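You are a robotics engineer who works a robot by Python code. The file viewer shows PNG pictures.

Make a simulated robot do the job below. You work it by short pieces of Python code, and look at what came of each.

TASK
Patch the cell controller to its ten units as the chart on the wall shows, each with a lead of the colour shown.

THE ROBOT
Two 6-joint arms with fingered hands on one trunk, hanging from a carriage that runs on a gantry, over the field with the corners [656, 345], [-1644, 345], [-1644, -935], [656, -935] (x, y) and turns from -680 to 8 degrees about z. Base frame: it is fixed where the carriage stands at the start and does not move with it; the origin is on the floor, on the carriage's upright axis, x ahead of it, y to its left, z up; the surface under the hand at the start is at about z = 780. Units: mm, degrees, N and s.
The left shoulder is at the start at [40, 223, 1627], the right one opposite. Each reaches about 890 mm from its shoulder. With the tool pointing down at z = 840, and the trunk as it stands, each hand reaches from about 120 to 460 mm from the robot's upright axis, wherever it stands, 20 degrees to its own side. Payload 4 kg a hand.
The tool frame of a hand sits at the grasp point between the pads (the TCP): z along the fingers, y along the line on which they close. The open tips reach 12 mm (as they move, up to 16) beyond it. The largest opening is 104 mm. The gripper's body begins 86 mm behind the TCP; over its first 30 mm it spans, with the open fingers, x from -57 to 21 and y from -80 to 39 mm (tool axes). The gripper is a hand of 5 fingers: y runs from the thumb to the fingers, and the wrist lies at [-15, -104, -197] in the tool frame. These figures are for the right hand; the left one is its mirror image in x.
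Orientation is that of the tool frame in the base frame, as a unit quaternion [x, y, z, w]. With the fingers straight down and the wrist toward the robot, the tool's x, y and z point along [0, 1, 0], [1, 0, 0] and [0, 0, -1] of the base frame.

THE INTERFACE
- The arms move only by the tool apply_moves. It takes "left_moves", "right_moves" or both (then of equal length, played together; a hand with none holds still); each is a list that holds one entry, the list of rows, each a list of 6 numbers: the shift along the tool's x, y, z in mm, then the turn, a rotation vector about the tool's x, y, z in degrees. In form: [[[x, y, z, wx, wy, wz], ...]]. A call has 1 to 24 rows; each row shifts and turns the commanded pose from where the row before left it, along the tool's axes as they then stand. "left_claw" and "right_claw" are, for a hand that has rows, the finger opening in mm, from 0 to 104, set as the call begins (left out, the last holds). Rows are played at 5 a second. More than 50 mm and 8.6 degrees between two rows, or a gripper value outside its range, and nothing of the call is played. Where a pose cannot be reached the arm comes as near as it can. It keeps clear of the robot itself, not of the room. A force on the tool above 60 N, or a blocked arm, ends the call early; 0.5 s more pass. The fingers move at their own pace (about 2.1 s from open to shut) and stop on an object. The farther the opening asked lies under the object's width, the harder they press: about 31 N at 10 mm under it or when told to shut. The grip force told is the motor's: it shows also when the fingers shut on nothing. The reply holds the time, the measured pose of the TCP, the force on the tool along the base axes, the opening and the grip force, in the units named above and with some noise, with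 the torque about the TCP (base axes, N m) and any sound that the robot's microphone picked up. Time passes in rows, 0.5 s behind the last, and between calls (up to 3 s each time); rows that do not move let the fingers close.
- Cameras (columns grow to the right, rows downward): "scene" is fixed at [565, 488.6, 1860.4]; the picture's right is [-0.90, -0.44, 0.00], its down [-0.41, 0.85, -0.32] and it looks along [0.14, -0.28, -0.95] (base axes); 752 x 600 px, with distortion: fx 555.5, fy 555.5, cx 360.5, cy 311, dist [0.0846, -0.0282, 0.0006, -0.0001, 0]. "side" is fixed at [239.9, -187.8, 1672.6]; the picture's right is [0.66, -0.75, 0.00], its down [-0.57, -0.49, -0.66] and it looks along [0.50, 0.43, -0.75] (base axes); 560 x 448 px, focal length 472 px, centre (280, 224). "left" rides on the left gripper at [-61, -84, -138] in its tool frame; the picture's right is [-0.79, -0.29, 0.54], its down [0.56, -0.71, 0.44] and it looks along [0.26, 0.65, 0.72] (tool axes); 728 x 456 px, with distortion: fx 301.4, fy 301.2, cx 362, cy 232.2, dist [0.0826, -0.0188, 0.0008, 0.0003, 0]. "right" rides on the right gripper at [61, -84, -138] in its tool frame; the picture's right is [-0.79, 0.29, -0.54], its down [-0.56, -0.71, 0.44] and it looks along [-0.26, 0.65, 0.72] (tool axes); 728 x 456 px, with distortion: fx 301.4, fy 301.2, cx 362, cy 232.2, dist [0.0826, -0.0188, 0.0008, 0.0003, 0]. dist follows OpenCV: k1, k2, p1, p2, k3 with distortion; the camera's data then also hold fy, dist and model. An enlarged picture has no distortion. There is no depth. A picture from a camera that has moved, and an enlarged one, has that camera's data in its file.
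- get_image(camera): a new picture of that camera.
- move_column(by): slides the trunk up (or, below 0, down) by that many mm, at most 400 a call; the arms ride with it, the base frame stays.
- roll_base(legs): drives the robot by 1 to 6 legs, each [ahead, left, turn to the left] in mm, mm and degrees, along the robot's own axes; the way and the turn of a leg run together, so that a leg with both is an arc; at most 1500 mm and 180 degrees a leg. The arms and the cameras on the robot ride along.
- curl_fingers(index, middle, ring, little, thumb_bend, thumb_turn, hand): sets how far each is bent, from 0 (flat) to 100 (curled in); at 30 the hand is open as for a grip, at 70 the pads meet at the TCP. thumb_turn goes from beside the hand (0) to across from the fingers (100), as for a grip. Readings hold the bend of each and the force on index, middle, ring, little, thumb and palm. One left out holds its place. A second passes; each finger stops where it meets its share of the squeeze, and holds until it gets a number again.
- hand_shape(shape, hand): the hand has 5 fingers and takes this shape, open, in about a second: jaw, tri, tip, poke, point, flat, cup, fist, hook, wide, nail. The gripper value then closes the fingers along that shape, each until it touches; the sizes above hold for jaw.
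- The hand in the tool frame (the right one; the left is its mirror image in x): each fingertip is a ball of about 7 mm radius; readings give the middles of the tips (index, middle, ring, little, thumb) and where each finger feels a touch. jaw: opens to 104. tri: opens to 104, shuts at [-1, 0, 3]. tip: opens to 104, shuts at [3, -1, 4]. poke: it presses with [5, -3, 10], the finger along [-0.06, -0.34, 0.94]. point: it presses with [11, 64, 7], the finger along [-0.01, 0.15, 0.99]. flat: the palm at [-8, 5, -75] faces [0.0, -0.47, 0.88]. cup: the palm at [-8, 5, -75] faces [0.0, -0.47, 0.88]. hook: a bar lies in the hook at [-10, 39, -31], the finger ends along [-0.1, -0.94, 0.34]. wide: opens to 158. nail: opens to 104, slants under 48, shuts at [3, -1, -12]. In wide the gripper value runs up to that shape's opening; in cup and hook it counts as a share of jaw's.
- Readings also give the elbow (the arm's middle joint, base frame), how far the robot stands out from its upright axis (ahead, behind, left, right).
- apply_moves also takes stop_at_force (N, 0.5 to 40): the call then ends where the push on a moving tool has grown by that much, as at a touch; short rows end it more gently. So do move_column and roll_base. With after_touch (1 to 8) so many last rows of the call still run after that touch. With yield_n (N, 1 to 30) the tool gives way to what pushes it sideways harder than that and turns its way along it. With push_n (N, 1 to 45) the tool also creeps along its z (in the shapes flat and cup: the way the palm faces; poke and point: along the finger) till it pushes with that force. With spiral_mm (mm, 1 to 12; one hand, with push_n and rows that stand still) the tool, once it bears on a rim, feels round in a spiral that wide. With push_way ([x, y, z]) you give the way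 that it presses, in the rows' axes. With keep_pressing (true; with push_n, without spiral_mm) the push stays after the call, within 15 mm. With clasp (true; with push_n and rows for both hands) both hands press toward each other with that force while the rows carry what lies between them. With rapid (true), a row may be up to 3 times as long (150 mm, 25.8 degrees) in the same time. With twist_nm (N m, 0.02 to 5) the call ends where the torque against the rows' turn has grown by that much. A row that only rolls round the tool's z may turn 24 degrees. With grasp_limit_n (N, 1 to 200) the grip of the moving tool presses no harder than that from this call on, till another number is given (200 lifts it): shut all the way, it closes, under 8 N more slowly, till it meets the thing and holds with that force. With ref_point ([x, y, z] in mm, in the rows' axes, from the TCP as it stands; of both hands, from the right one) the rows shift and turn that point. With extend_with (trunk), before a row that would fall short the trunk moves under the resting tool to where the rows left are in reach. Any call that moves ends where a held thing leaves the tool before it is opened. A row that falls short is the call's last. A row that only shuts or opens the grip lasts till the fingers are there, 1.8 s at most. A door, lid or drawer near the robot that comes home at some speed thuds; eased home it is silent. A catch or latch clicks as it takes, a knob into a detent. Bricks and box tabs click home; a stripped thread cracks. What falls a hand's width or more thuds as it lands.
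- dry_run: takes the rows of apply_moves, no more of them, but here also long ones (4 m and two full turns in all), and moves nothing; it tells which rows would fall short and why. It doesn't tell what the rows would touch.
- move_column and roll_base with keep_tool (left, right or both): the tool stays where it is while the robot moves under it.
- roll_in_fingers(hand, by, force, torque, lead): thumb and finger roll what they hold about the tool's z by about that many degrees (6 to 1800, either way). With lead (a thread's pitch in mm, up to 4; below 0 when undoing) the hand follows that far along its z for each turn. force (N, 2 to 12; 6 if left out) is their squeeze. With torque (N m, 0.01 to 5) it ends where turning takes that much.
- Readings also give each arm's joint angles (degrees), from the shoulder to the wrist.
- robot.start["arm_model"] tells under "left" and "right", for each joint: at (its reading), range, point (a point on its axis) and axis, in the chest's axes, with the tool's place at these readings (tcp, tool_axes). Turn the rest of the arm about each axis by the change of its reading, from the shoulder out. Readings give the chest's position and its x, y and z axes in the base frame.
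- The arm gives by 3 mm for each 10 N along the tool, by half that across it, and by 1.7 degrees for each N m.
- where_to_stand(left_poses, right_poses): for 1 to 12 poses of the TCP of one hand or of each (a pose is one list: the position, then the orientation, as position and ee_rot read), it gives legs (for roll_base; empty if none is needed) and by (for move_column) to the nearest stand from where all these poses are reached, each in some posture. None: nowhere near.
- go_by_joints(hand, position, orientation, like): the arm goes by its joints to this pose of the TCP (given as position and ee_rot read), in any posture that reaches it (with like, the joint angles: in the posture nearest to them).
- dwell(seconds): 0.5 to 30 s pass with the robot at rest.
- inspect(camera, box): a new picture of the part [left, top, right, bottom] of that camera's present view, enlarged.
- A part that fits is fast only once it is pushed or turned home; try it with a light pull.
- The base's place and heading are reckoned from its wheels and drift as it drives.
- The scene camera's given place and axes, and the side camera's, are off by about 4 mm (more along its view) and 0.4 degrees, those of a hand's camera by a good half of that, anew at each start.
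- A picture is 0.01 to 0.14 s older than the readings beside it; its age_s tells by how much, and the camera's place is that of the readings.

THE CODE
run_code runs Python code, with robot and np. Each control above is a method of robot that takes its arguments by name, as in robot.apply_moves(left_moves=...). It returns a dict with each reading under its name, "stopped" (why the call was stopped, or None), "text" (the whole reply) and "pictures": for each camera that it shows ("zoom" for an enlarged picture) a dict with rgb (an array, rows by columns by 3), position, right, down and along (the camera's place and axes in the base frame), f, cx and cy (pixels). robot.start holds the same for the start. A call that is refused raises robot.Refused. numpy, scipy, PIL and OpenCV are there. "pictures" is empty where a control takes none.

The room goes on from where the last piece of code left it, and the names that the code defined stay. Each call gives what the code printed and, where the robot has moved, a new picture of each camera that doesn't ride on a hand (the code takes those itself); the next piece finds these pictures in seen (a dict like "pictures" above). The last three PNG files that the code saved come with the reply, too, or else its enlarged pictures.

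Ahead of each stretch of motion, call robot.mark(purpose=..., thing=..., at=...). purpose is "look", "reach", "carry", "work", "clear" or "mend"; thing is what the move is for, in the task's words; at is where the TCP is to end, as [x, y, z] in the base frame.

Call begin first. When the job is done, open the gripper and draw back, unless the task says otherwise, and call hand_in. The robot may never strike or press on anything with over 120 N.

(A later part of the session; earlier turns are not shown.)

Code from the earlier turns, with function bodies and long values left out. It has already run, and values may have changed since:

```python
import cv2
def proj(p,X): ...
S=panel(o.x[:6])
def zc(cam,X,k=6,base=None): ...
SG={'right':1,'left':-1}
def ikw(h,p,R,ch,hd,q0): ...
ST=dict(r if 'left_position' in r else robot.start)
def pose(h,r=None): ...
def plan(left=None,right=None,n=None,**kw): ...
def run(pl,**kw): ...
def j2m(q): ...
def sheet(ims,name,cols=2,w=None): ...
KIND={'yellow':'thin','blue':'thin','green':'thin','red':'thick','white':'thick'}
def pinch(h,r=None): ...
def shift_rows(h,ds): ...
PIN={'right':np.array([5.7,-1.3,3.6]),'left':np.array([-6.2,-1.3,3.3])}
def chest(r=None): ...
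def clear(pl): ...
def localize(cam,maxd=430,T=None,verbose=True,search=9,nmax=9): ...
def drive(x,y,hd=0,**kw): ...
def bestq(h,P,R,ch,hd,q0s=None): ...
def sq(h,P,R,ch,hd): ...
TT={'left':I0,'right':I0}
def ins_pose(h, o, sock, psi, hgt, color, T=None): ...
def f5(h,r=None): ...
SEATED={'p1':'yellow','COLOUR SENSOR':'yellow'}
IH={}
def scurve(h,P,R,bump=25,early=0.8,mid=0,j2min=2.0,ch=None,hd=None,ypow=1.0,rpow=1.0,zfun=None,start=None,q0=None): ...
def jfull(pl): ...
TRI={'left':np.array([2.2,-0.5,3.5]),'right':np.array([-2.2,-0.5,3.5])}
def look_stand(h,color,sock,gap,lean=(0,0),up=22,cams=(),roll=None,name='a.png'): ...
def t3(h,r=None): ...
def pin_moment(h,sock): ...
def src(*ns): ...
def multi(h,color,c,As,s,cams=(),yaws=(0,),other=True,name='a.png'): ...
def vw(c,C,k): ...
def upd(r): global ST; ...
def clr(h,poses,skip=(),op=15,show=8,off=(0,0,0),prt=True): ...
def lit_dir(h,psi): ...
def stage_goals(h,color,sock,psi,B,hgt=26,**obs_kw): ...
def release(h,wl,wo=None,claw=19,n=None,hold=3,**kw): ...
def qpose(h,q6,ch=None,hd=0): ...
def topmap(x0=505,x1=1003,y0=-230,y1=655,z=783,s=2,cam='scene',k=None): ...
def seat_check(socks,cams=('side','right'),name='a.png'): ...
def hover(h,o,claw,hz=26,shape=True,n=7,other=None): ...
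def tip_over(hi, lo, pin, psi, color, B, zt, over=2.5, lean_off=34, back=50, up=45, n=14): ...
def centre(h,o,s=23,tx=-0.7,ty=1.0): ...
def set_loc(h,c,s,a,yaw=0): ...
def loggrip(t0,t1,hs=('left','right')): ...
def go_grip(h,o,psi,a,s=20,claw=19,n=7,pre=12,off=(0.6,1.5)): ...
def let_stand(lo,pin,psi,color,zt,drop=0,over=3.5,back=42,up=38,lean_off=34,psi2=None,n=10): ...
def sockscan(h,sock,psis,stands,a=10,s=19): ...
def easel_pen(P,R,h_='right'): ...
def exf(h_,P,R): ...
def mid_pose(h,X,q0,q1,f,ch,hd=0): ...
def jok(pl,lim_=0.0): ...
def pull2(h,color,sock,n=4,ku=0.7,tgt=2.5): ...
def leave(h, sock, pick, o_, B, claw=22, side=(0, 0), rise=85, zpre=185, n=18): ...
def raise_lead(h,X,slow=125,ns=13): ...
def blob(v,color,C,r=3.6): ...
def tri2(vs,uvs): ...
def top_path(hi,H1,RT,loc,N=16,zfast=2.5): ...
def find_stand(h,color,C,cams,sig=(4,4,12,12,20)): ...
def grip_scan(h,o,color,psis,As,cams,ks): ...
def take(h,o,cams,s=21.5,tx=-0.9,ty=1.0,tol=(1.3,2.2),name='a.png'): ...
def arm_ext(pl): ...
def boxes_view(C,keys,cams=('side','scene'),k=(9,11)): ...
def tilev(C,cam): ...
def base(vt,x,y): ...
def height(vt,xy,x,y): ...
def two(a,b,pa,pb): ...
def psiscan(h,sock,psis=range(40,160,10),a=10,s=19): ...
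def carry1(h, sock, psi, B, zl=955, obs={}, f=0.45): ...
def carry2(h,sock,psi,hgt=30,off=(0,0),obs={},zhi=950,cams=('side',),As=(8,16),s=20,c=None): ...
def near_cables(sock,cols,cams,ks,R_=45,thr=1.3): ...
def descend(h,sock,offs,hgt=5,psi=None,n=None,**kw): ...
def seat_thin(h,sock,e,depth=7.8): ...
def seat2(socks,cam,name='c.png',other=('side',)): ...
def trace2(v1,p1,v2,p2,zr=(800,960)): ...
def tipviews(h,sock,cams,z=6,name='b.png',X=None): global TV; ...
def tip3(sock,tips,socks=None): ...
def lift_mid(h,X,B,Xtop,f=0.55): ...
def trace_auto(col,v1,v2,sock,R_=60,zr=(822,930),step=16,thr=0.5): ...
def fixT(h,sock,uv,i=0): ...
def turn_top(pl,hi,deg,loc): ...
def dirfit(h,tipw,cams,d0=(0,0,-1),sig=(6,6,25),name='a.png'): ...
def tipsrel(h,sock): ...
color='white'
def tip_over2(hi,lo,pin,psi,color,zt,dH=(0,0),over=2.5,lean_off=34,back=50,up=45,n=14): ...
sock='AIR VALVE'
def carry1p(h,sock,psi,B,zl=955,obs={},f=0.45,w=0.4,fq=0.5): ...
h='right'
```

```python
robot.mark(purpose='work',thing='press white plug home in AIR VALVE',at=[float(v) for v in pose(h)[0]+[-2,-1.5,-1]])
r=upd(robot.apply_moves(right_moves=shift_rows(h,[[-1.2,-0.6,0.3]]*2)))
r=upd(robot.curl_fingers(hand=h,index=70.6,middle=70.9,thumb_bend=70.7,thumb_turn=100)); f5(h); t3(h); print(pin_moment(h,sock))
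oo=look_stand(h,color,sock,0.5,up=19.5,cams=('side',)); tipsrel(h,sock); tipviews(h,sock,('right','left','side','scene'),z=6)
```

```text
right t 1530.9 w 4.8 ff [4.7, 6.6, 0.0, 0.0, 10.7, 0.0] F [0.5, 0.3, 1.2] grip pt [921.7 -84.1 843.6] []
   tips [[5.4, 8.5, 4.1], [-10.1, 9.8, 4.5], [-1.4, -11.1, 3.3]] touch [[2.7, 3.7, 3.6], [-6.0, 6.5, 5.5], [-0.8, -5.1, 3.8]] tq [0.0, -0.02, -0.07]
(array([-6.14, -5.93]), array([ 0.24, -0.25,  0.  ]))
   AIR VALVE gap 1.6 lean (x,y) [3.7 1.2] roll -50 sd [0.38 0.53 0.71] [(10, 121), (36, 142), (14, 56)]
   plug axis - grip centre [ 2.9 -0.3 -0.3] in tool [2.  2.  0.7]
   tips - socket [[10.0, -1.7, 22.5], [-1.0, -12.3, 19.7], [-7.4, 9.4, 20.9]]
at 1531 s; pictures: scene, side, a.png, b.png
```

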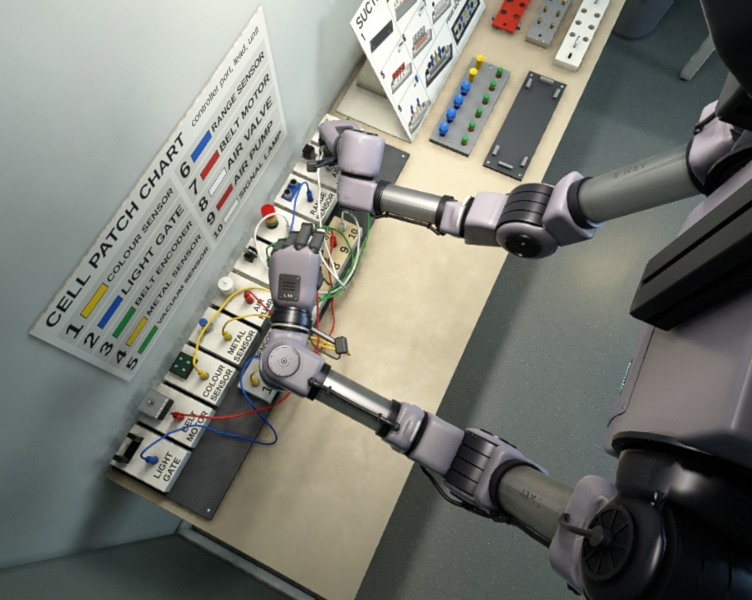

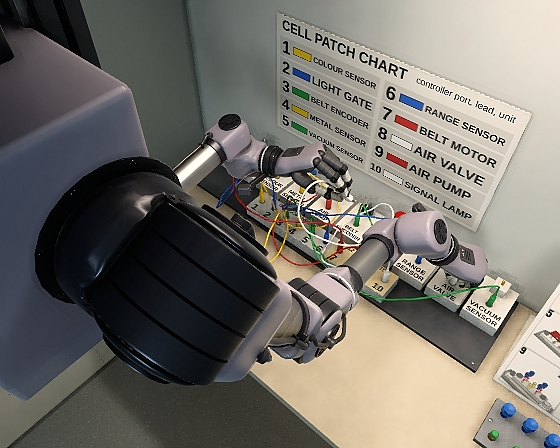

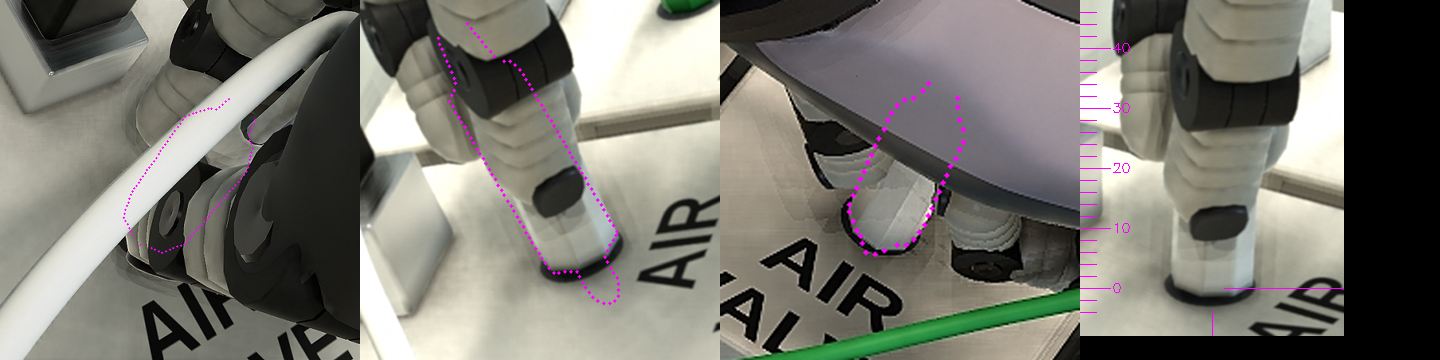

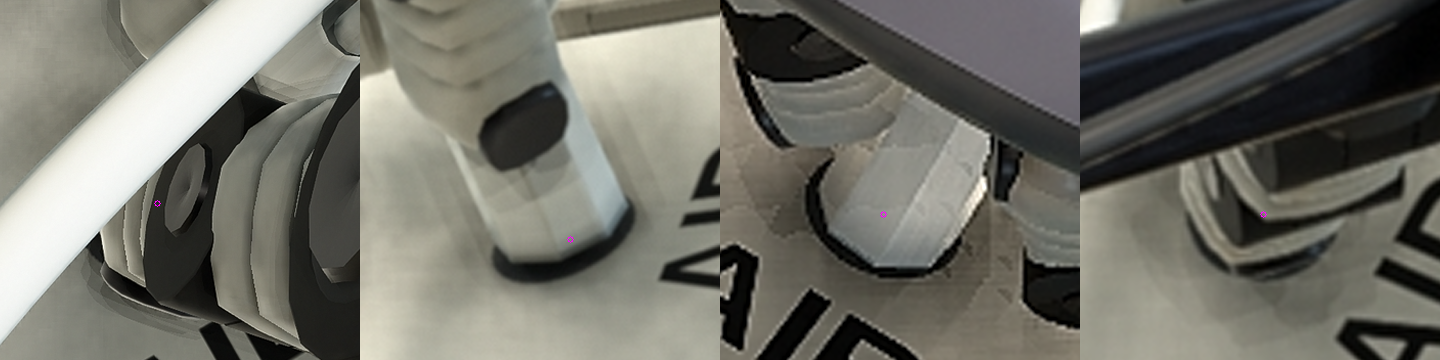

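```python
g0=pose(h)[0]+pose(h)[1]@TRI[h]
r=upd(robot.apply_moves(right_moves=shift_rows(h,[np.array([-3.0,-0.5,-6.0])/3]*3),stop_at_force=14)); f5(h); t3(h); sn='snap' in r['text']; print(pin_moment(h,sock),sn,(pose(h)[0]+pose(h)[1]@TRI[h]-g0).round(1))
tipviews(h,sock,('right','left','side','scene'),z=6)
```

```text
right t 1531.8 w 4.7 ff [5.2, 6.8, 0.0, 0.0, 12.8, 0.1] F [-0.9, 2.5, 7.8] grip pt [921.8 -83.6 842.2] []
   tips [[6.1, 7.1, 3.2], [-10.1, 9.8, 4.5], [-0.7, -11.4, 2.9]] touch [[2.8, 3.4, 3.0], [-7.5, 6.2, 5.6], [-0.6, -5.7, 3.8]] tq [0.02, 0.03, 0.02]
(array([-36.95,   1.13]), array([-0.05, -1.54,  0.  ])) False [ 0.1  0.5 -1.4]
at 1532 s; pictures: scene, side, b.png
```

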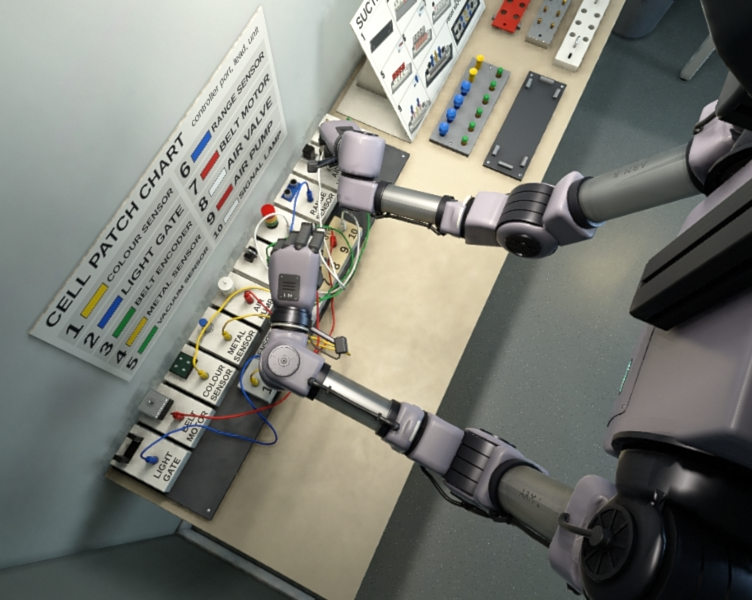

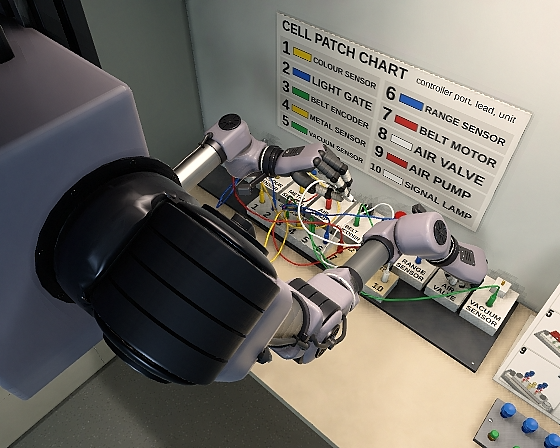

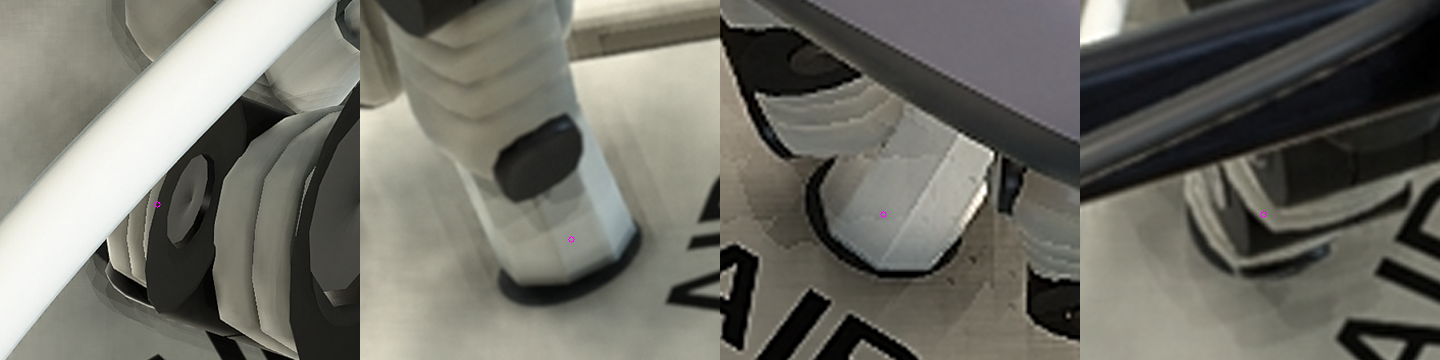

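```python
g0=pose(h)[0]+pose(h)[1]@TRI[h]
r=upd(robot.apply_moves(right_moves=shift_rows(h,[np.array([-2.2,0.3,-3.6])/2]*2),stop_at_force=9)); f5(h); t3(h); sn='snap' in r['text']; print(pin_moment(h,sock),sn,(pose(h)[0]+pose(h)[1]@TRI[h]-g0).round(1))
tipviews(h,sock,('right','left','side','scene'),z=6)
```

```text
right t 1532.7 w 6.6 ff [5.5, 4.8, 0.0, 0.0, 7.2, 0.0] F [2.2, 0.3, 7.6] grip pt [920.2 -85.8 838.7] []
   tips [[5.7, 9.3, 5.1], [-10.4, 8.1, 4.0], [0.2, -11.8, 4.9]] touch [[3.1, 5.9, 4.6], [-6.9, 3.9, 3.8], [-0.8, -5.8, 4.7]] tq [0.01, -0.01, 0.07]
(array([15.57, 38.62]), array([-2.  ,  0.81,  0.  ])) False [-1.6 -2.2 -3.5]
at 1533 s; pictures: scene, side, b.png
```

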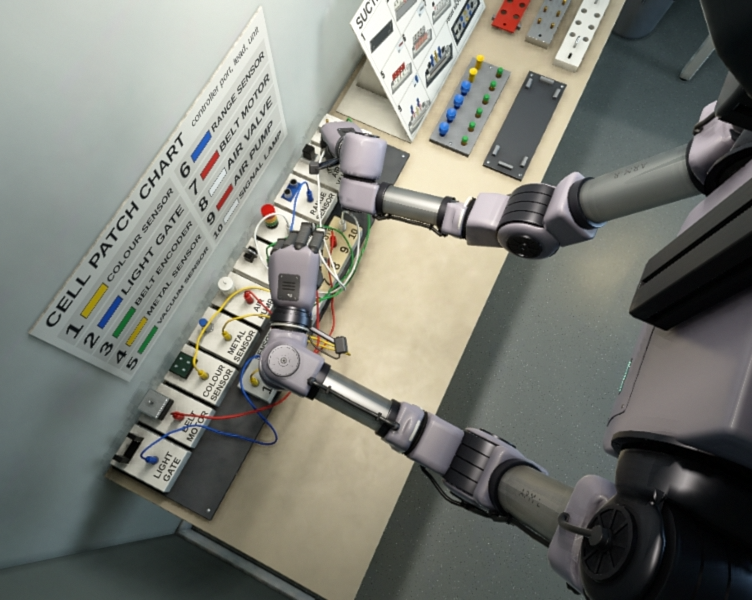

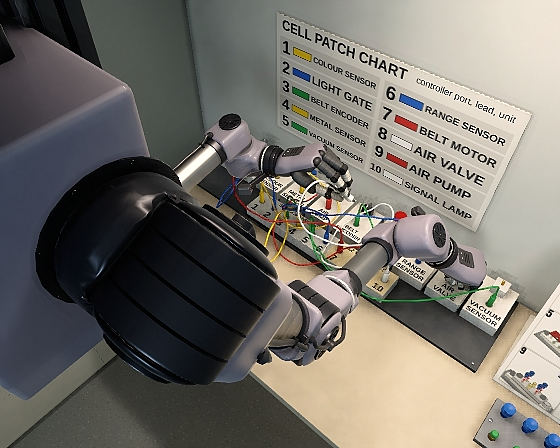

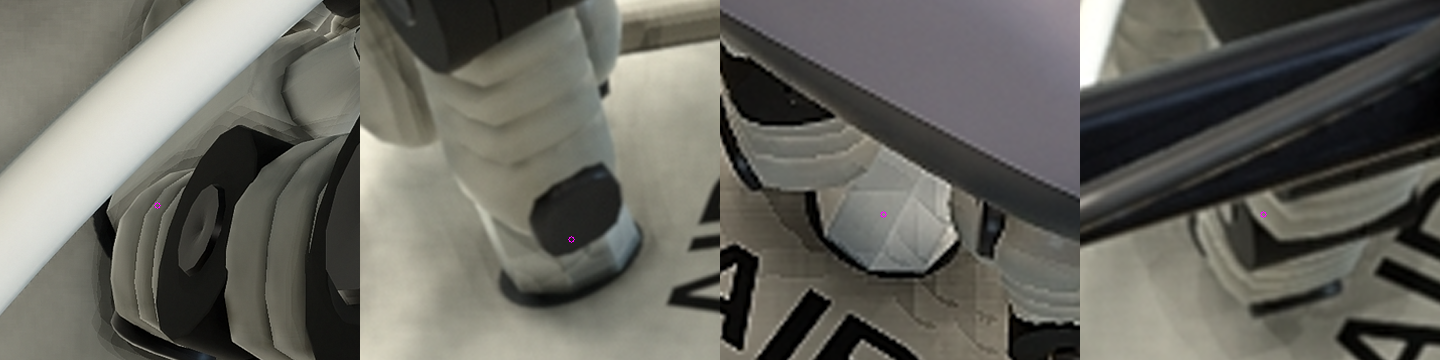

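```python
SEATED['AIR VALVE']='white'; HOLD={'left'}
O,A=IH['left']['loc']; c=O-A[:,0]*(O[2]-3.5)/A[2,0]; oL=multi('left',color,c,(8,16),21,cams=('side','scene'),yaws=(-5,5),other=False); oL['T']=TT['left']
for psi_ in (40,50,60,110,120,130,135,140,150):
    P_,R_=ins_pose('left',IH['left'],'p8',psi_,0,color); p_=P_-R_@PIN['left']
    c1=clr('left',[(p_+[0,0,dz],R_) for dz in (-11,0,15,40)],op=11,prt=False,skip=('p8','units','ctrl')); c2=clr('left',[(p_+[0,0,dz],R_) for dz in (-11,0,15,40)],op=17,prt=False,skip=('p8','units','ctrl'))
    s_=''
    for st in ((218,9),(218,40),(218,70),(235,40),(200,40)):
        chB=np.array([st[0],st[1],1392.5]); q,e,m=bestq('left',P_-[0,0,12],R_,chB,0); q2=ikw('left',p_+[0,0,100],R_,chB,0,q)[0]; s_+=' (%d,%d):%s'%(st[0],st[1],'j%.0f/e%.0f/w%.0f'%(min(j2m(q),j2m(q2)),q[3],q[5]) if e<0.5 else 'x')
    print(psi_,'%s/%s %.0f | open %s/%s %.0f'%(c1[1],c1[2],c1[0],c2[1],c2[2],c2[0]),s_)
```

```text
left x [-0.15  0.73 -3.2   1.1   6.95 -6.3  -0.17 -0.23  0.5 ] sd [0.54 0.42 0.11 1.58 0.26 0.51 0.47 0.53 0.42] [(46, 132), (40, 66), (11, 51)] 
   tip [ 825.47  130.94 1003.35] dir [ 0.52 -0.53 -0.68] tilt 47.4 in tool: O [12.19 -3.56 21.59] d [ 0.39 -0.23  0.9 ]
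   a=23 yaw -13 tips behind front [25.6 20.5 19.3] tips off axis [ 9.8 -5.1  3.6]
40 p7/mPIP 2 | open p7/mPIP 2  (218,9):j-12/e45/w-38 (218,40):j-12/e41/w-40 (218,70):x (235,40):j-12/e46/w-39 (200,40):j-11/e34/w-40
50 p7/rPIP -5 | open p7/rPIP -5  (218,9):j-12/e51/w-29 (218,40):j-12/e47/w-30 (218,70):j-12/e43/w-32 (235,40):j-12/e52/w-30 (200,40):j-11/e41/w-30
60 p7/rPIP -10 | open p7/rPIP -10  (218,9):j-12/e56/w-23 (218,40):j-12/e52/w-23 (218,70):j-12/e48/w-23 (235,40):j-12/e57/w-23 (200,40):j-11/e46/w-22
110 p7/rDIP -5 | open p7/rDIP -5  (218,9):j7/e60/w-49 (218,40):j3/e59/w-47 (218,70):j-1/e58/w-45 (235,40):j2/e65/w-49 (200,40):j5/e52/w-45
120 p7/rDIP 1 | open p7/rDIP 1  (218,9):j12/e51/w-55 (218,40):j8/e51/w-53 (218,70):j4/e50/w-51 (235,40):j6/e58/w-55 (200,40):j10/e41/w-51
130 p7/rDIP 7 | open p7/rDIP 7  (218,9):j16/e33/w-60 (218,40):j12/e34/w-58 (218,70):j9/e33/w-56 (235,40):j11/e46/w-61 (200,40):x
135 p7/tMCP 10 | open p7/tMCP 10  (218,9):x (218,40):x (218,70):x (235,40):j13/e36/w-63 (200,40):x
140 p7/tMCP 7 | open p7/tMCP 7  (218,9):x (218,40):x (218,70):x (235,40):x (200,40):x
150 p7/tMCP 4 | open p7/tMCP 4  (218,9):x (218,40):x (218,70):x (235,40):x (200,40):x
at 1533 s; pictures: a.png
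```

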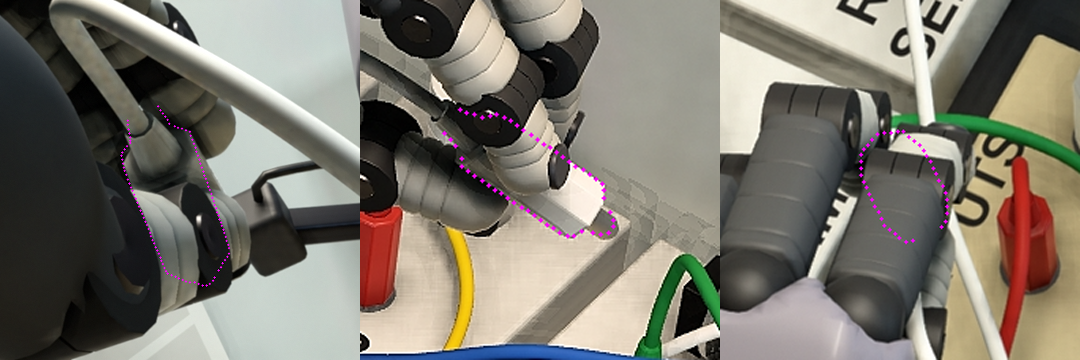

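```python
locs={'fit':oL['loc']}; set_loc('left',(1.5,0),21.5,13,-3); locs['nom']=IH['left']['loc']; set_loc('left',(3,0),21,18,-8); locs['mid']=IH['left']['loc']
for nm,lc in locs.items():
  for psi_ in (130,136):
    P_,R_=ins_pose('left',dict(loc=lc),'p8',psi_,0,color); p_=P_-R_@PIN['left']
    c1=clr('left',[(p_+[0,0,dz],R_) for dz in (-11,0,15,40)],op=11,prt=False,skip=('p8','units','ctrl')); s_=''
    for st in ((235,10),(235,40),(250,10),(250,40),(250,60),(265,40)):
        chB=np.array([st[0],st[1],1392.5]); q,e,m=bestq('left',P_-[0,0,12],R_,chB,0); q2=ikw('left',p_+[0,0,100],R_,chB,0,q)[0]; s_+=' (%d,%d):%s'%(st[0],st[1],'j%.0f/e%.0f/w%.0f'%(min(j2m(q),j2m(q2)),q[3],q[5]) if e<0.5 else 'x')
    print(nm,psi_,'%s/%s %.0f'%(c1[1],c1[2],c1[0]),s_)
sheet([vw('left',pinch('left'),2),zc('side',pinch('left'),6)],'a.png',2); f5('left'); t3('left')
```

```text
fit 130 p7/rDIP 7  (235,10):j14/e46/w-63 (235,40):j11/e46/w-61 (250,10):j13/e54/w-64 (250,40):j9/e54/w-63 (250,60):j7/e53/w-62 (265,40):j8/e60/w-64
fit 136 p7/tMCP 9  (235,10):j17/e32/w-65 (235,40):j13/e34/w-63 (250,10):j15/e45/w-68 (250,40):j12/e45/w-66 (250,60):j9/e45/w-65 (265,40):j10/e53/w-68
nom 130 p7/rDIP 11  (235,10):j8/e56/w-62 (235,40):j4/e54/w-61 (250,10):j7/e61/w-64 (250,40):j3/e60/w-63 (250,60):j0/e59/w-61 (265,40):j1/e65/w-64
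nom 136 p9/iDIP 12  (235,10):j10/e50/w-65 (235,40):j7/e49/w-63 (250,10):j9/e57/w-67 (250,40):j5/e56/w-65 (250,60):j3/e55/w-64 (265,40):j3/e61/w-67
mid 130 p7/rDIP 9  (235,10):j11/e53/w-62 (235,40):j8/e52/w-60 (250,10):j10/e59/w-64 (250,40):j6/e58/w-62 (250,60):j3/e58/w-61 (265,40):j5/e64/w-64
mid 136 p7/tMCP 12  (235,10):j14/e45/w-65 (235,40):j10/e45/w-63 (250,10):j12/e53/w-67 (250,40):j8/e52/w-65 (250,60):j6/e52/w-64 (265,40):j7/e59/w-67
  left t 1532.7 w 6.9 ff [2.2, 6.1, 0.1, 0.1, 6.9, 0.0] F [-0.5, 0.2, -0.3] grip pt [ 810.8  148.4 1021.2] []
   tips [[-6.0, 9.4, 4.1], [9.6, 7.7, 2.7], [0.3, -11.8, 3.1]] touch [[-3.3, 6.6, 2.8], [5.9, 4.8, 4.8], [-0.3, -6.2, 3.5]] tq [-0.01, -0.03, -0.02]
at 1533 s; pictures: a.png
```

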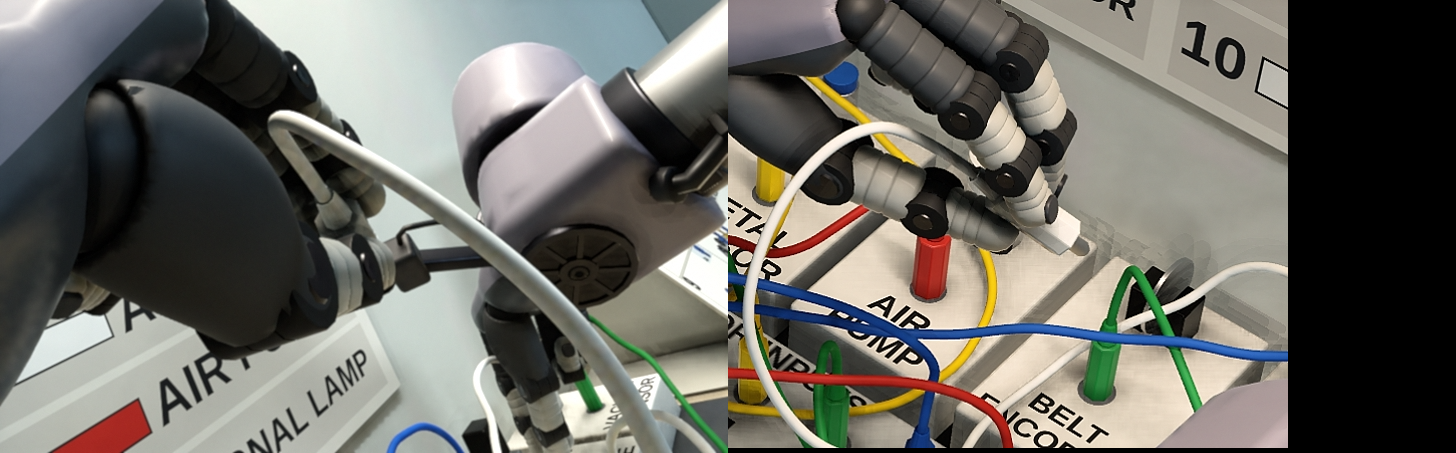

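```python
B=(243,25); psi=135; ch,hd=chest()
G,QG,chB=stage_goals('left',color,'p8',psi,B,hgt=100,zmin=985); dB=chB-ch
h='right'; P=pinch(h); p0,R=pose(h)
gr=(np.array([775.,-25,1030]),G['right'][1]); gl=(np.r_[(G['left'][0]-dB)[:2]-[25,0],1085],G['left'][1])
print('right',sq('right',*gr,ch,hd),'left',sq('left',*gl,ch,hd))
w=[(P+[-1,0,14],R),(P+[-3,0,50],R),(P+[-8,0,118],R)]; w+=scurve(h,*gr,bump=25,start=w[-1])[2:]
pl=release(h,w,scurve('left',*gl,bump=5),n=21); u=np.array([3.5,0.5,4.])
pl[h]=[(p_+u*min((i+1)/2,1),R_) for i,(p_,R_) in enumerate(pl[h])]
jfull(pl); clear(pl); clr(h,pl[h],op=17,skip=('AIR VALVE',),show=15); clr('left',pl['left'],op=12,show=40); print(jok(pl))
for k in pl: print('  ',k,[(p+R_@PIN[k]).round(0).astype(int).tolist() for p,R_ in pl[k]][::2]); clr(k,pl[k][-1:],op=17,show=90,off=dB)
O,A=IH['left']['loc']; print('boot to valve',[int(np.linalg.norm(p+R_@(O-A[:,0]*40)-S['AIR VALVE']-[0,0,40])) for p,R_ in pl['left']][::3]); E=arm_ext(pl)
```

```text
left p8 [827. 106. 955.] [ 29  -4  77  40 -81 -37] e0 j11 seated [ 33  -3  49  46 -64 -54] e0 j14
observer right [ -2.  -9. 110.  36. -41. -59.] pinch [ 800. -105.  985.] cam [ 634. -120. 1024.] wrist [ 665. -180. 1063.] uv [ 57. 179.] dist 352 pin dir [ 0.78 -0.28 -0.56] cost 1.4
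right [-16  16 128  42 -35 -40] e0 j27 left [ 30  -6  99  38 -99 -22] e0 j10
  right 24 rows; end q [-16.  16. 128.  41. -36. -39.] j2 margin 3.0 err 0.0 min|q6| 36 max joint step 7 row max 32 mm 5.7 deg
  left 24 rows; end q [ 30.  -6.  99.  38. -99. -22.] j2 margin 2.6 err 0.0 min|q6| 70 max joint step 4 row max 8 mm 2.2 deg
  right lowest 835 lowest over panel 835 max x 954 y -163..48
  left lowest 994 lowest over panel 996 max x 933 y 136..480
  hands apart 116; pinch distance max 333
   right clear: coil/iDIP 4 @1, dVAL/itip 6 @1, units/ttip 12 @0
   left clear: >40
True
   right [[928, -80, 842], [929, -80, 844], [927, -80, 888], [923, -80, 952], [909, -75, 980], [890, -68, 998], [872, -61, 1011], [854, -54, 1020], [836, -47, 1027], [819, -40, 1030], [801, -33, 1032], [783, -26, 1034]]
   right clear: >90
   left [[804, 149, 1024], [809, 161, 1031], [813, 174, 1038], [818, 186, 1044], [823, 198, 1050], [828, 210, 1055], [833, 222, 1061], [837, 234, 1066], [842, 246, 1070], [847, 258, 1075], [852, 271, 1079], [857, 283, 1084]]
   left clear: >90
boot to valve [325, 341, 358, 374, 391, 407, 424, 440]
   right arm y -122..53 x max 843
   left arm y 318..439 x max 842
at 1533 s; pictures: none, as the robot has not moved
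```

```python
robot.mark(purpose='clear',thing='let go of the white plug in the air valve',at=[float(v) for v in pl['right'][8][0]])
r=run({k:v[:9] for k,v in pl.items()},right_claw=23); f5('left'); f5('right')
C=S['AIR VALVE']+[0,0,50]; sheet([zc('side',C,3.5),zc('scene',C,4),vw('left',C,3),vw('right',C,1)],'a.png',2)
```

```text
left t 1535.4 w 6.9 ff [2.3, 6.1, 0.1, 0.1, 6.7, 0.0] F [0.1, 0.1, 0.2] grip pt [ 829.3  202.9 1046.1] []
  right t 1535.4 w 23.6 ff [0.0, 0.0, 0.0, 0.1, 0.1, 0.0] F [0.4, 0.2, -0.1] grip pt [900.9 -80.3 974.5] []
at 1535 s; pictures: scene, side, a.png
```

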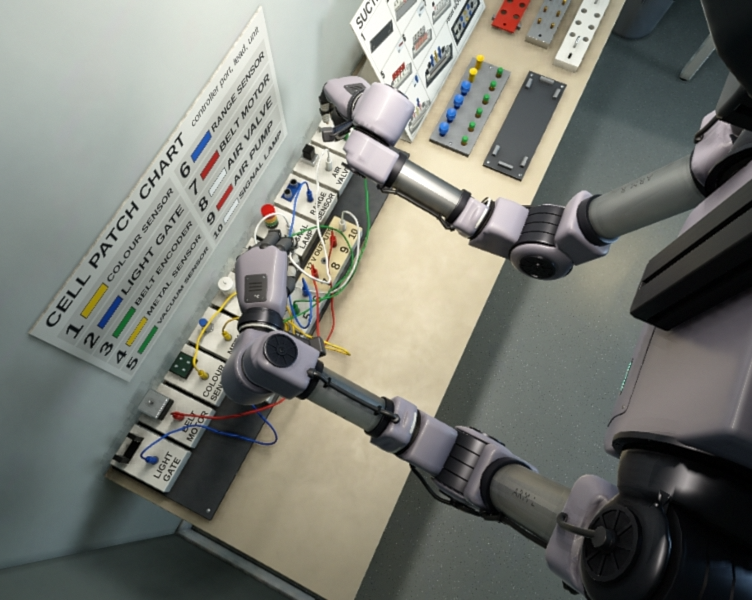

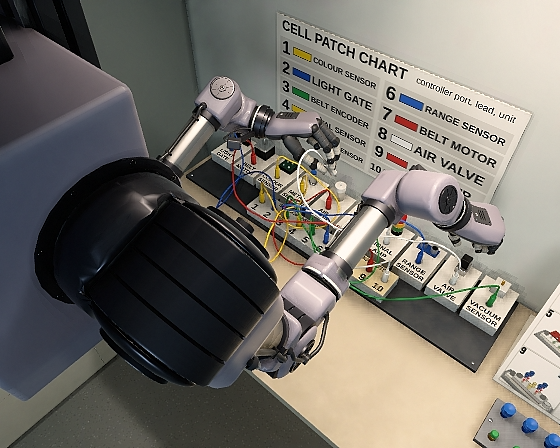

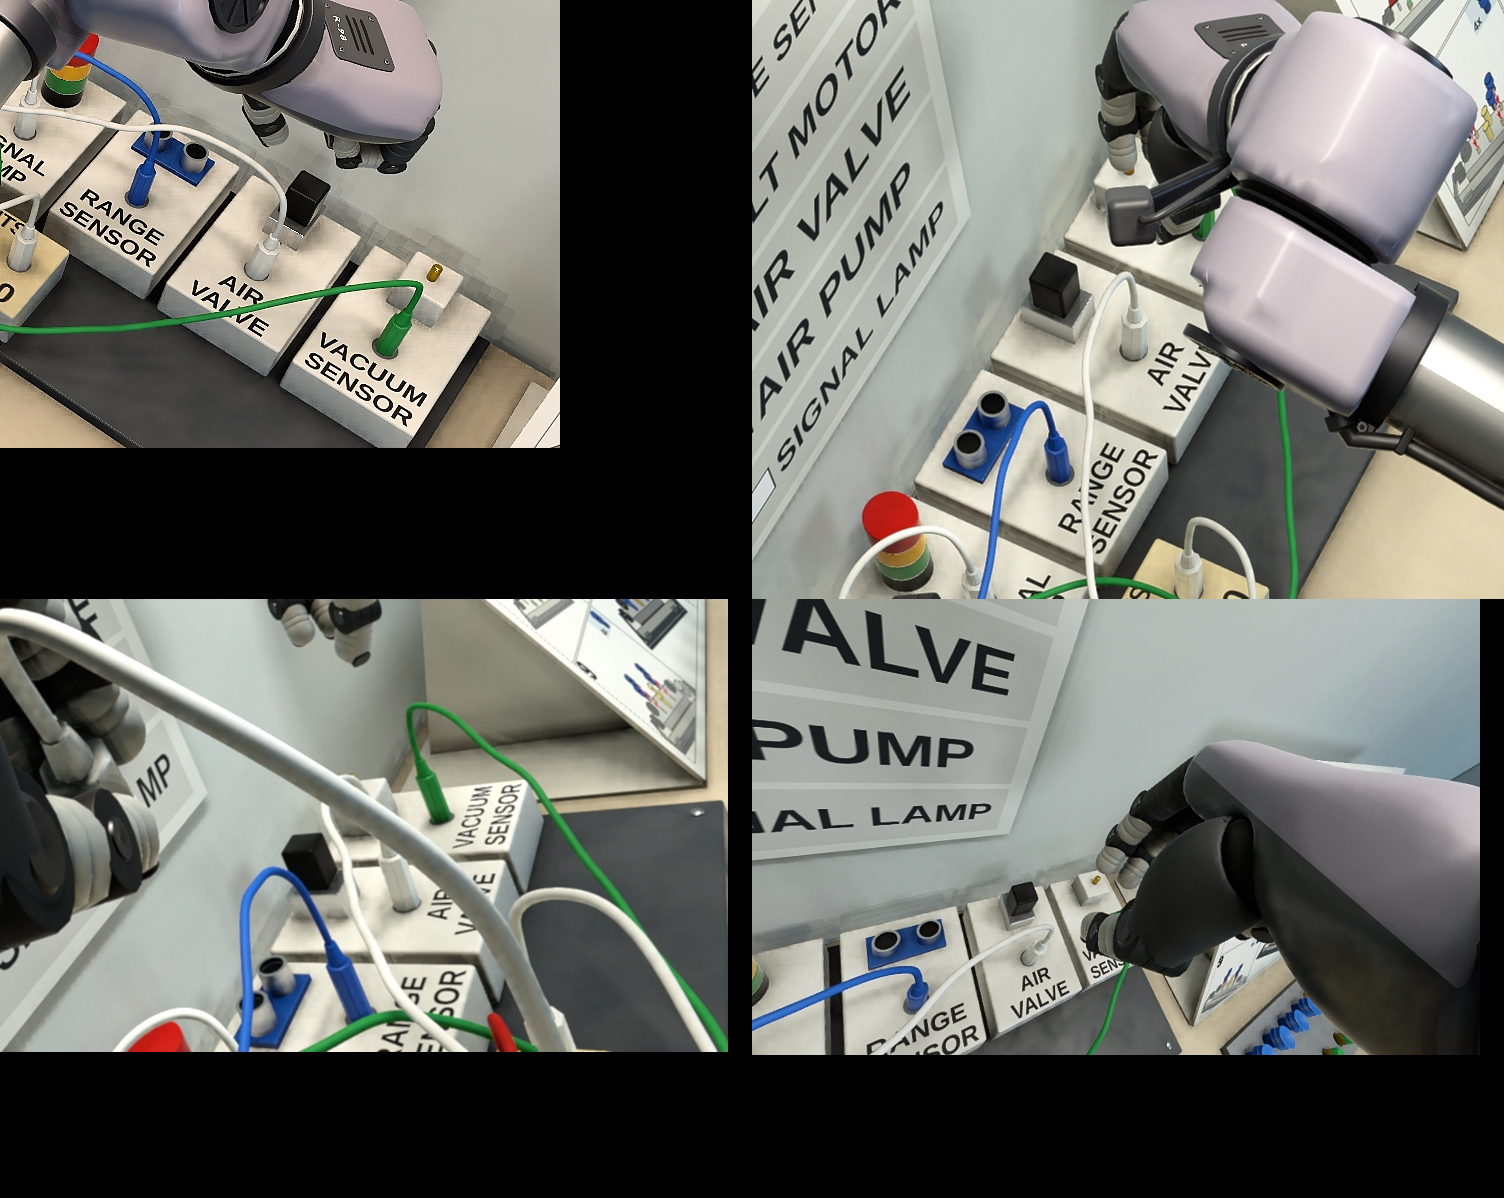

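```python
C=np.array([865,70,880.]); sheet([zc('scene',C,6),vw('left',C,3),vw('right',C,1)],'a.png',2)
```

```text
at 1535 s; pictures: a.png
```

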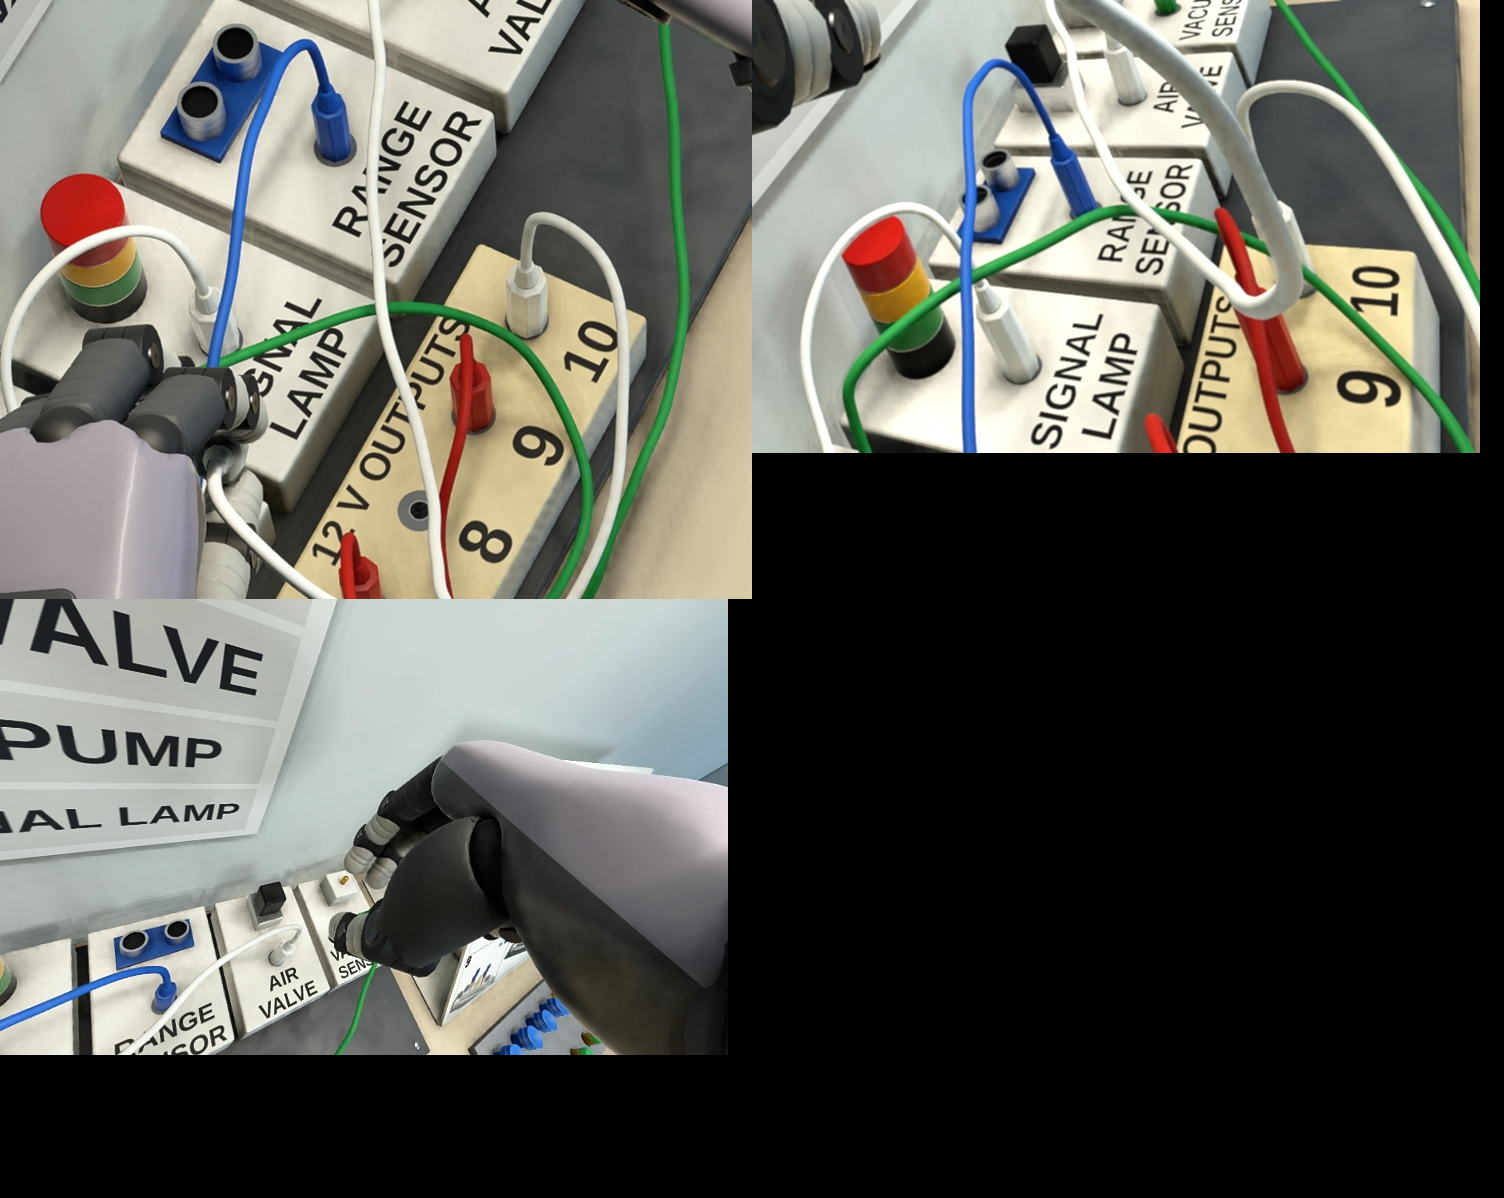

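```python
robot.mark(purpose='carry',thing='white plug to port 8',at=[float(v) for v in G['left'][0]])
r=run({k:v[9:] for k,v in pl.items()}); f5('left'); f5('right')
if not r['stopped'] and np.linalg.norm(ST['left_force'])<2.5: r=drive(*B); f5('left'); f5('right')
print(chest())
C=S['p8']+[0,0,60]; sheet([zc('side',C,3.5),zc('scene',C,4)],'a.png',2)
```

```text
left t 1539.0 w 6.9 ff [2.4, 6.0, 0.1, 0.0, 6.8, 0.1] F [0.2, 0.0, -0.7] grip pt [ 865.6  289.8 1083.1] []
  right t 1539.0 w 23.6 ff [0.0, 0.1, 0.0, 0.0, 0.0, 0.0] F [0.4, 0.0, -0.3] grip pt [ 783.1  -30.2 1034.6] []
  left t 1540.8 w 6.9 ff [2.4, 6.2, 0.0, 0.0, 6.8, 0.1] F [-0.8, 0.9, -0.1] grip pt [ 812.1  108.3 1083.3] []
  right t 1540.8 w 23.6 ff [0.0, 0.1, 0.0, 0.0, 0.0, 0.0] F [-0.1, -0.1, 0.9] grip pt [ 729.6 -209.7 1034.7] []
(array([ 243.4,   26.2, 1391.6]), 0.028647887369217372)
at 1541 s; pictures: scene, side, a.png
```

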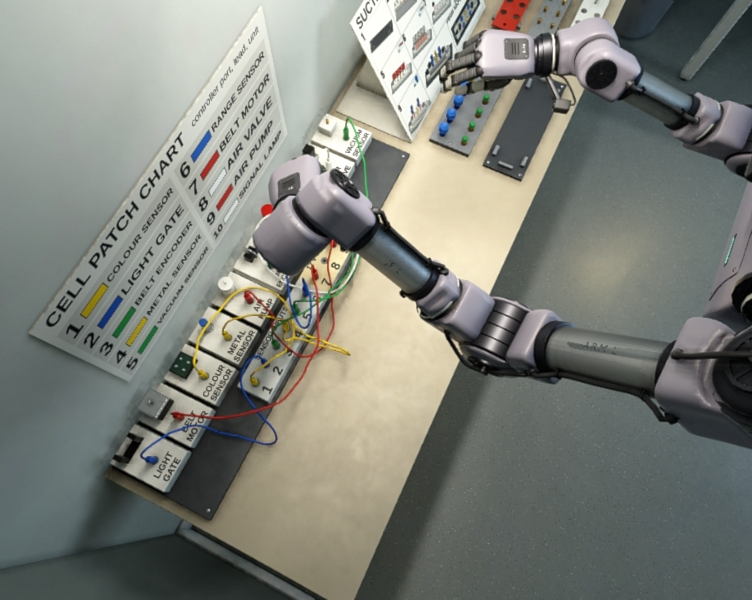

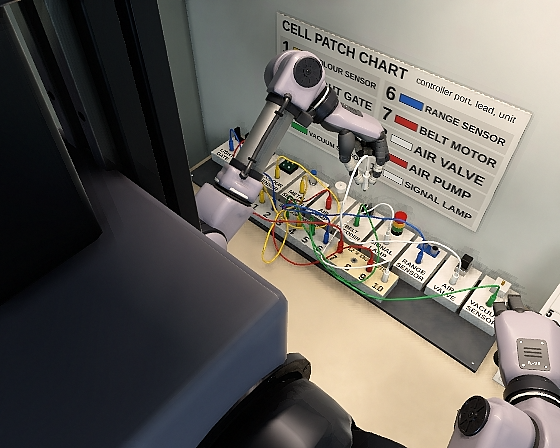

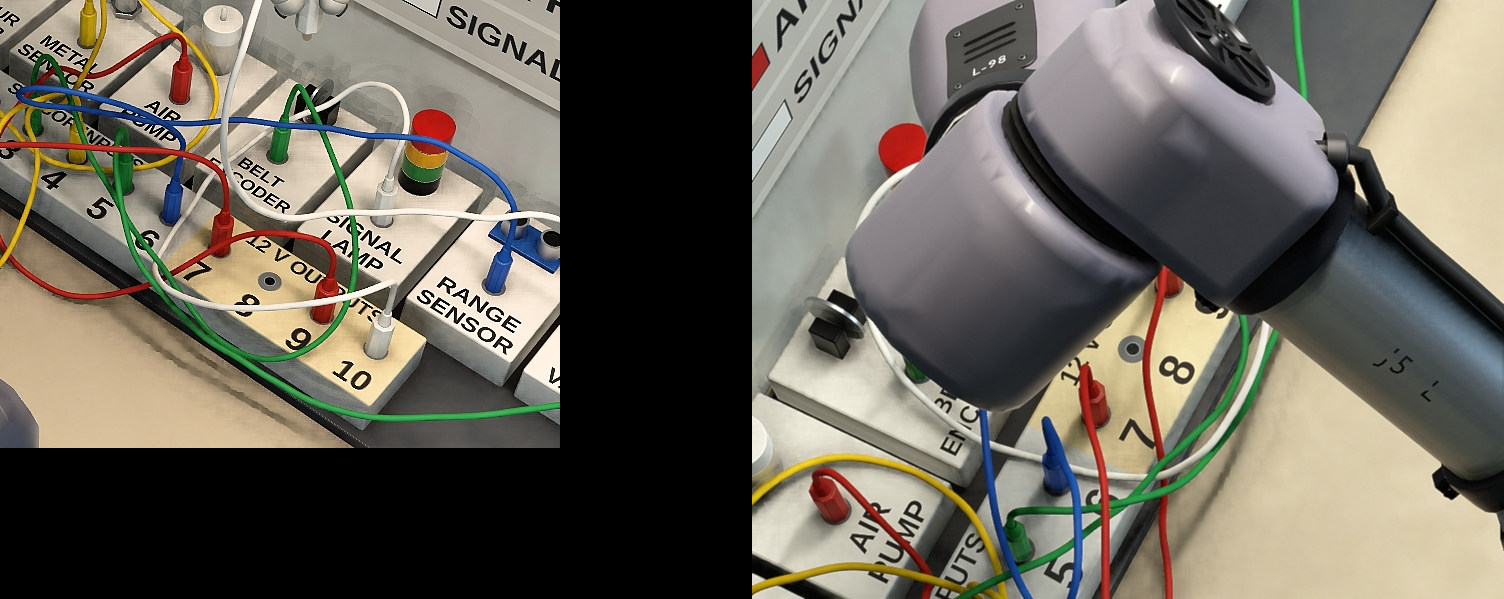

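```python
h='left'; sock='p8'
TT['left']=localize('left',T=TT['left'],maxd=600) or TT['left']
G,QG,chB=stage_goals('left',color,sock,psi,chest()[0][:2],hgt=88,zmin=975); G[h]=(G[h][0]+[4,0,0],G[h][1])
pl=plan(left=[G['left']],right=scurve('right',*G['right'],bump=5),n=12); jfull(pl); clear(pl); clr('left',pl['left'],op=11,show=40); clr('right',pl['right'],op=17,show=60)
robot.mark(purpose='carry',thing='white plug to port 8',at=[float(v) for v in pl['left'][-1][0]])
if jok(pl):
    r=run(pl); f5('left'); f5('right')
    for h_ in SG: TT[h_]=localize(h_,T=TT[h_],maxd=430) or TT[h_]
    O,A=IH[h]['loc']; c=O-A[:,0]*(O[2]-3.5)/A[2,0]; o=multi(h,color,c,(12,22),21,cams=('side',),yaws=(-12,-3)); o['T']=TT[h]; print('tip - socket',o['tip']-S[sock])
    C=S['p8']+[0,0,40]; vs=[vw('side',C,6),vw('right',C,3.5),vw('left',C,2.5)]; ims=[]
    for v in vs:
        im=v['rgb'].copy()
        for z in (0,20,40,60,80):
            u=proj(v,S[sock]+[0,0,z]); cv2.circle(im,(int(u[0]),int(u[1])),3,(255,0,255),-1)
        ims.append(im)
    sheet(ims,'b.png',2)
```

```text
left 12 marks, residual med 0.03 max 0.07 panel-odom at pinch [-1.17 -0.9   0.93] rot [ 0.04 -0.09  0.  ]
left p8 [826. 105. 942.] [ 28  -5  76  40 -79 -38] e0 j10 seated [ 32  -3  51  46 -64 -53] e0 j13
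observer right [ -2.  -9. 108.  35. -40. -55.] pinch [ 800. -105.  975.] cam [ 635. -116. 1020.] wrist [ 665. -179. 1054.] uv [ 57. 184.] dist 347 pin dir [ 0.75 -0.28 -0.6 ] cost 1.3
  left 12 rows; end q [ 29.  -5.  74.  40. -79. -38.] j2 margin 9.1 err 0.0 min|q6| 79 max joint step 3 row max 13 mm 0.0 deg
  right 12 rows; end q [ -2.  -9. 108.  35. -40. -55.] j2 margin 3.0 err 0.0 min|q6| 37 max joint step 3 row max 12 mm 0.4 deg
  left lowest 933 lowest over panel 933 max x 904 y 82..300
  right lowest 960 lowest over panel 960 max x 828 y -339..-84
  hands apart 177; pinch distance max 325
   left clear: >40
   right clear: >60
  left t 1543.9 w 6.9 ff [2.4, 6.2, 0.0, 0.1, 6.9, 0.0] F [-0.1, 0.5, -0.1] grip pt [835.4 111.1 942. ] []
  right t 1543.9 w 23.6 ff [0.2, 0.0, 0.0, 0.1, 0.0, 0.0] F [-0.2, -0.1, -0.5] grip pt [ 804.3 -113.7  977.1] []
right 11 marks, residual med 0.03 max 0.09 panel-odom at pinch [1.98 1.31 1.61] rot [-0.04 -0.06  0.02]
left 10 marks, residual med 0.01 max 0.03 panel-odom at pinch [-0.8   0.92  1.17] rot [ 0.07 -0.07 -0.03]
left x [-3.11  1.64 -0.01 -7.69 12.61 -3.1  -0.38  0.37 -0.63] sd [0.53 0.46 0.13 1.74 0.26 0.24 0.46 0.5  0.56] [(51, 142), (20, 205), (9, 53)] 
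   tip [836.21 115.73 915.23] dir [ 0.    0.17 -0.99] tilt 9.6 in tool: O [10.22 -3.48 19.47] d [ 0.41 -0.29  0.87]
   a=25 yaw -17 tips behind front [23.6 18.  15.9] tips off axis [ 8.1 -6.6  2. ]
tip - socket [ 4.06  6.41 93.25]
at 1544 s; pictures: scene, side, a.png, b.png
```

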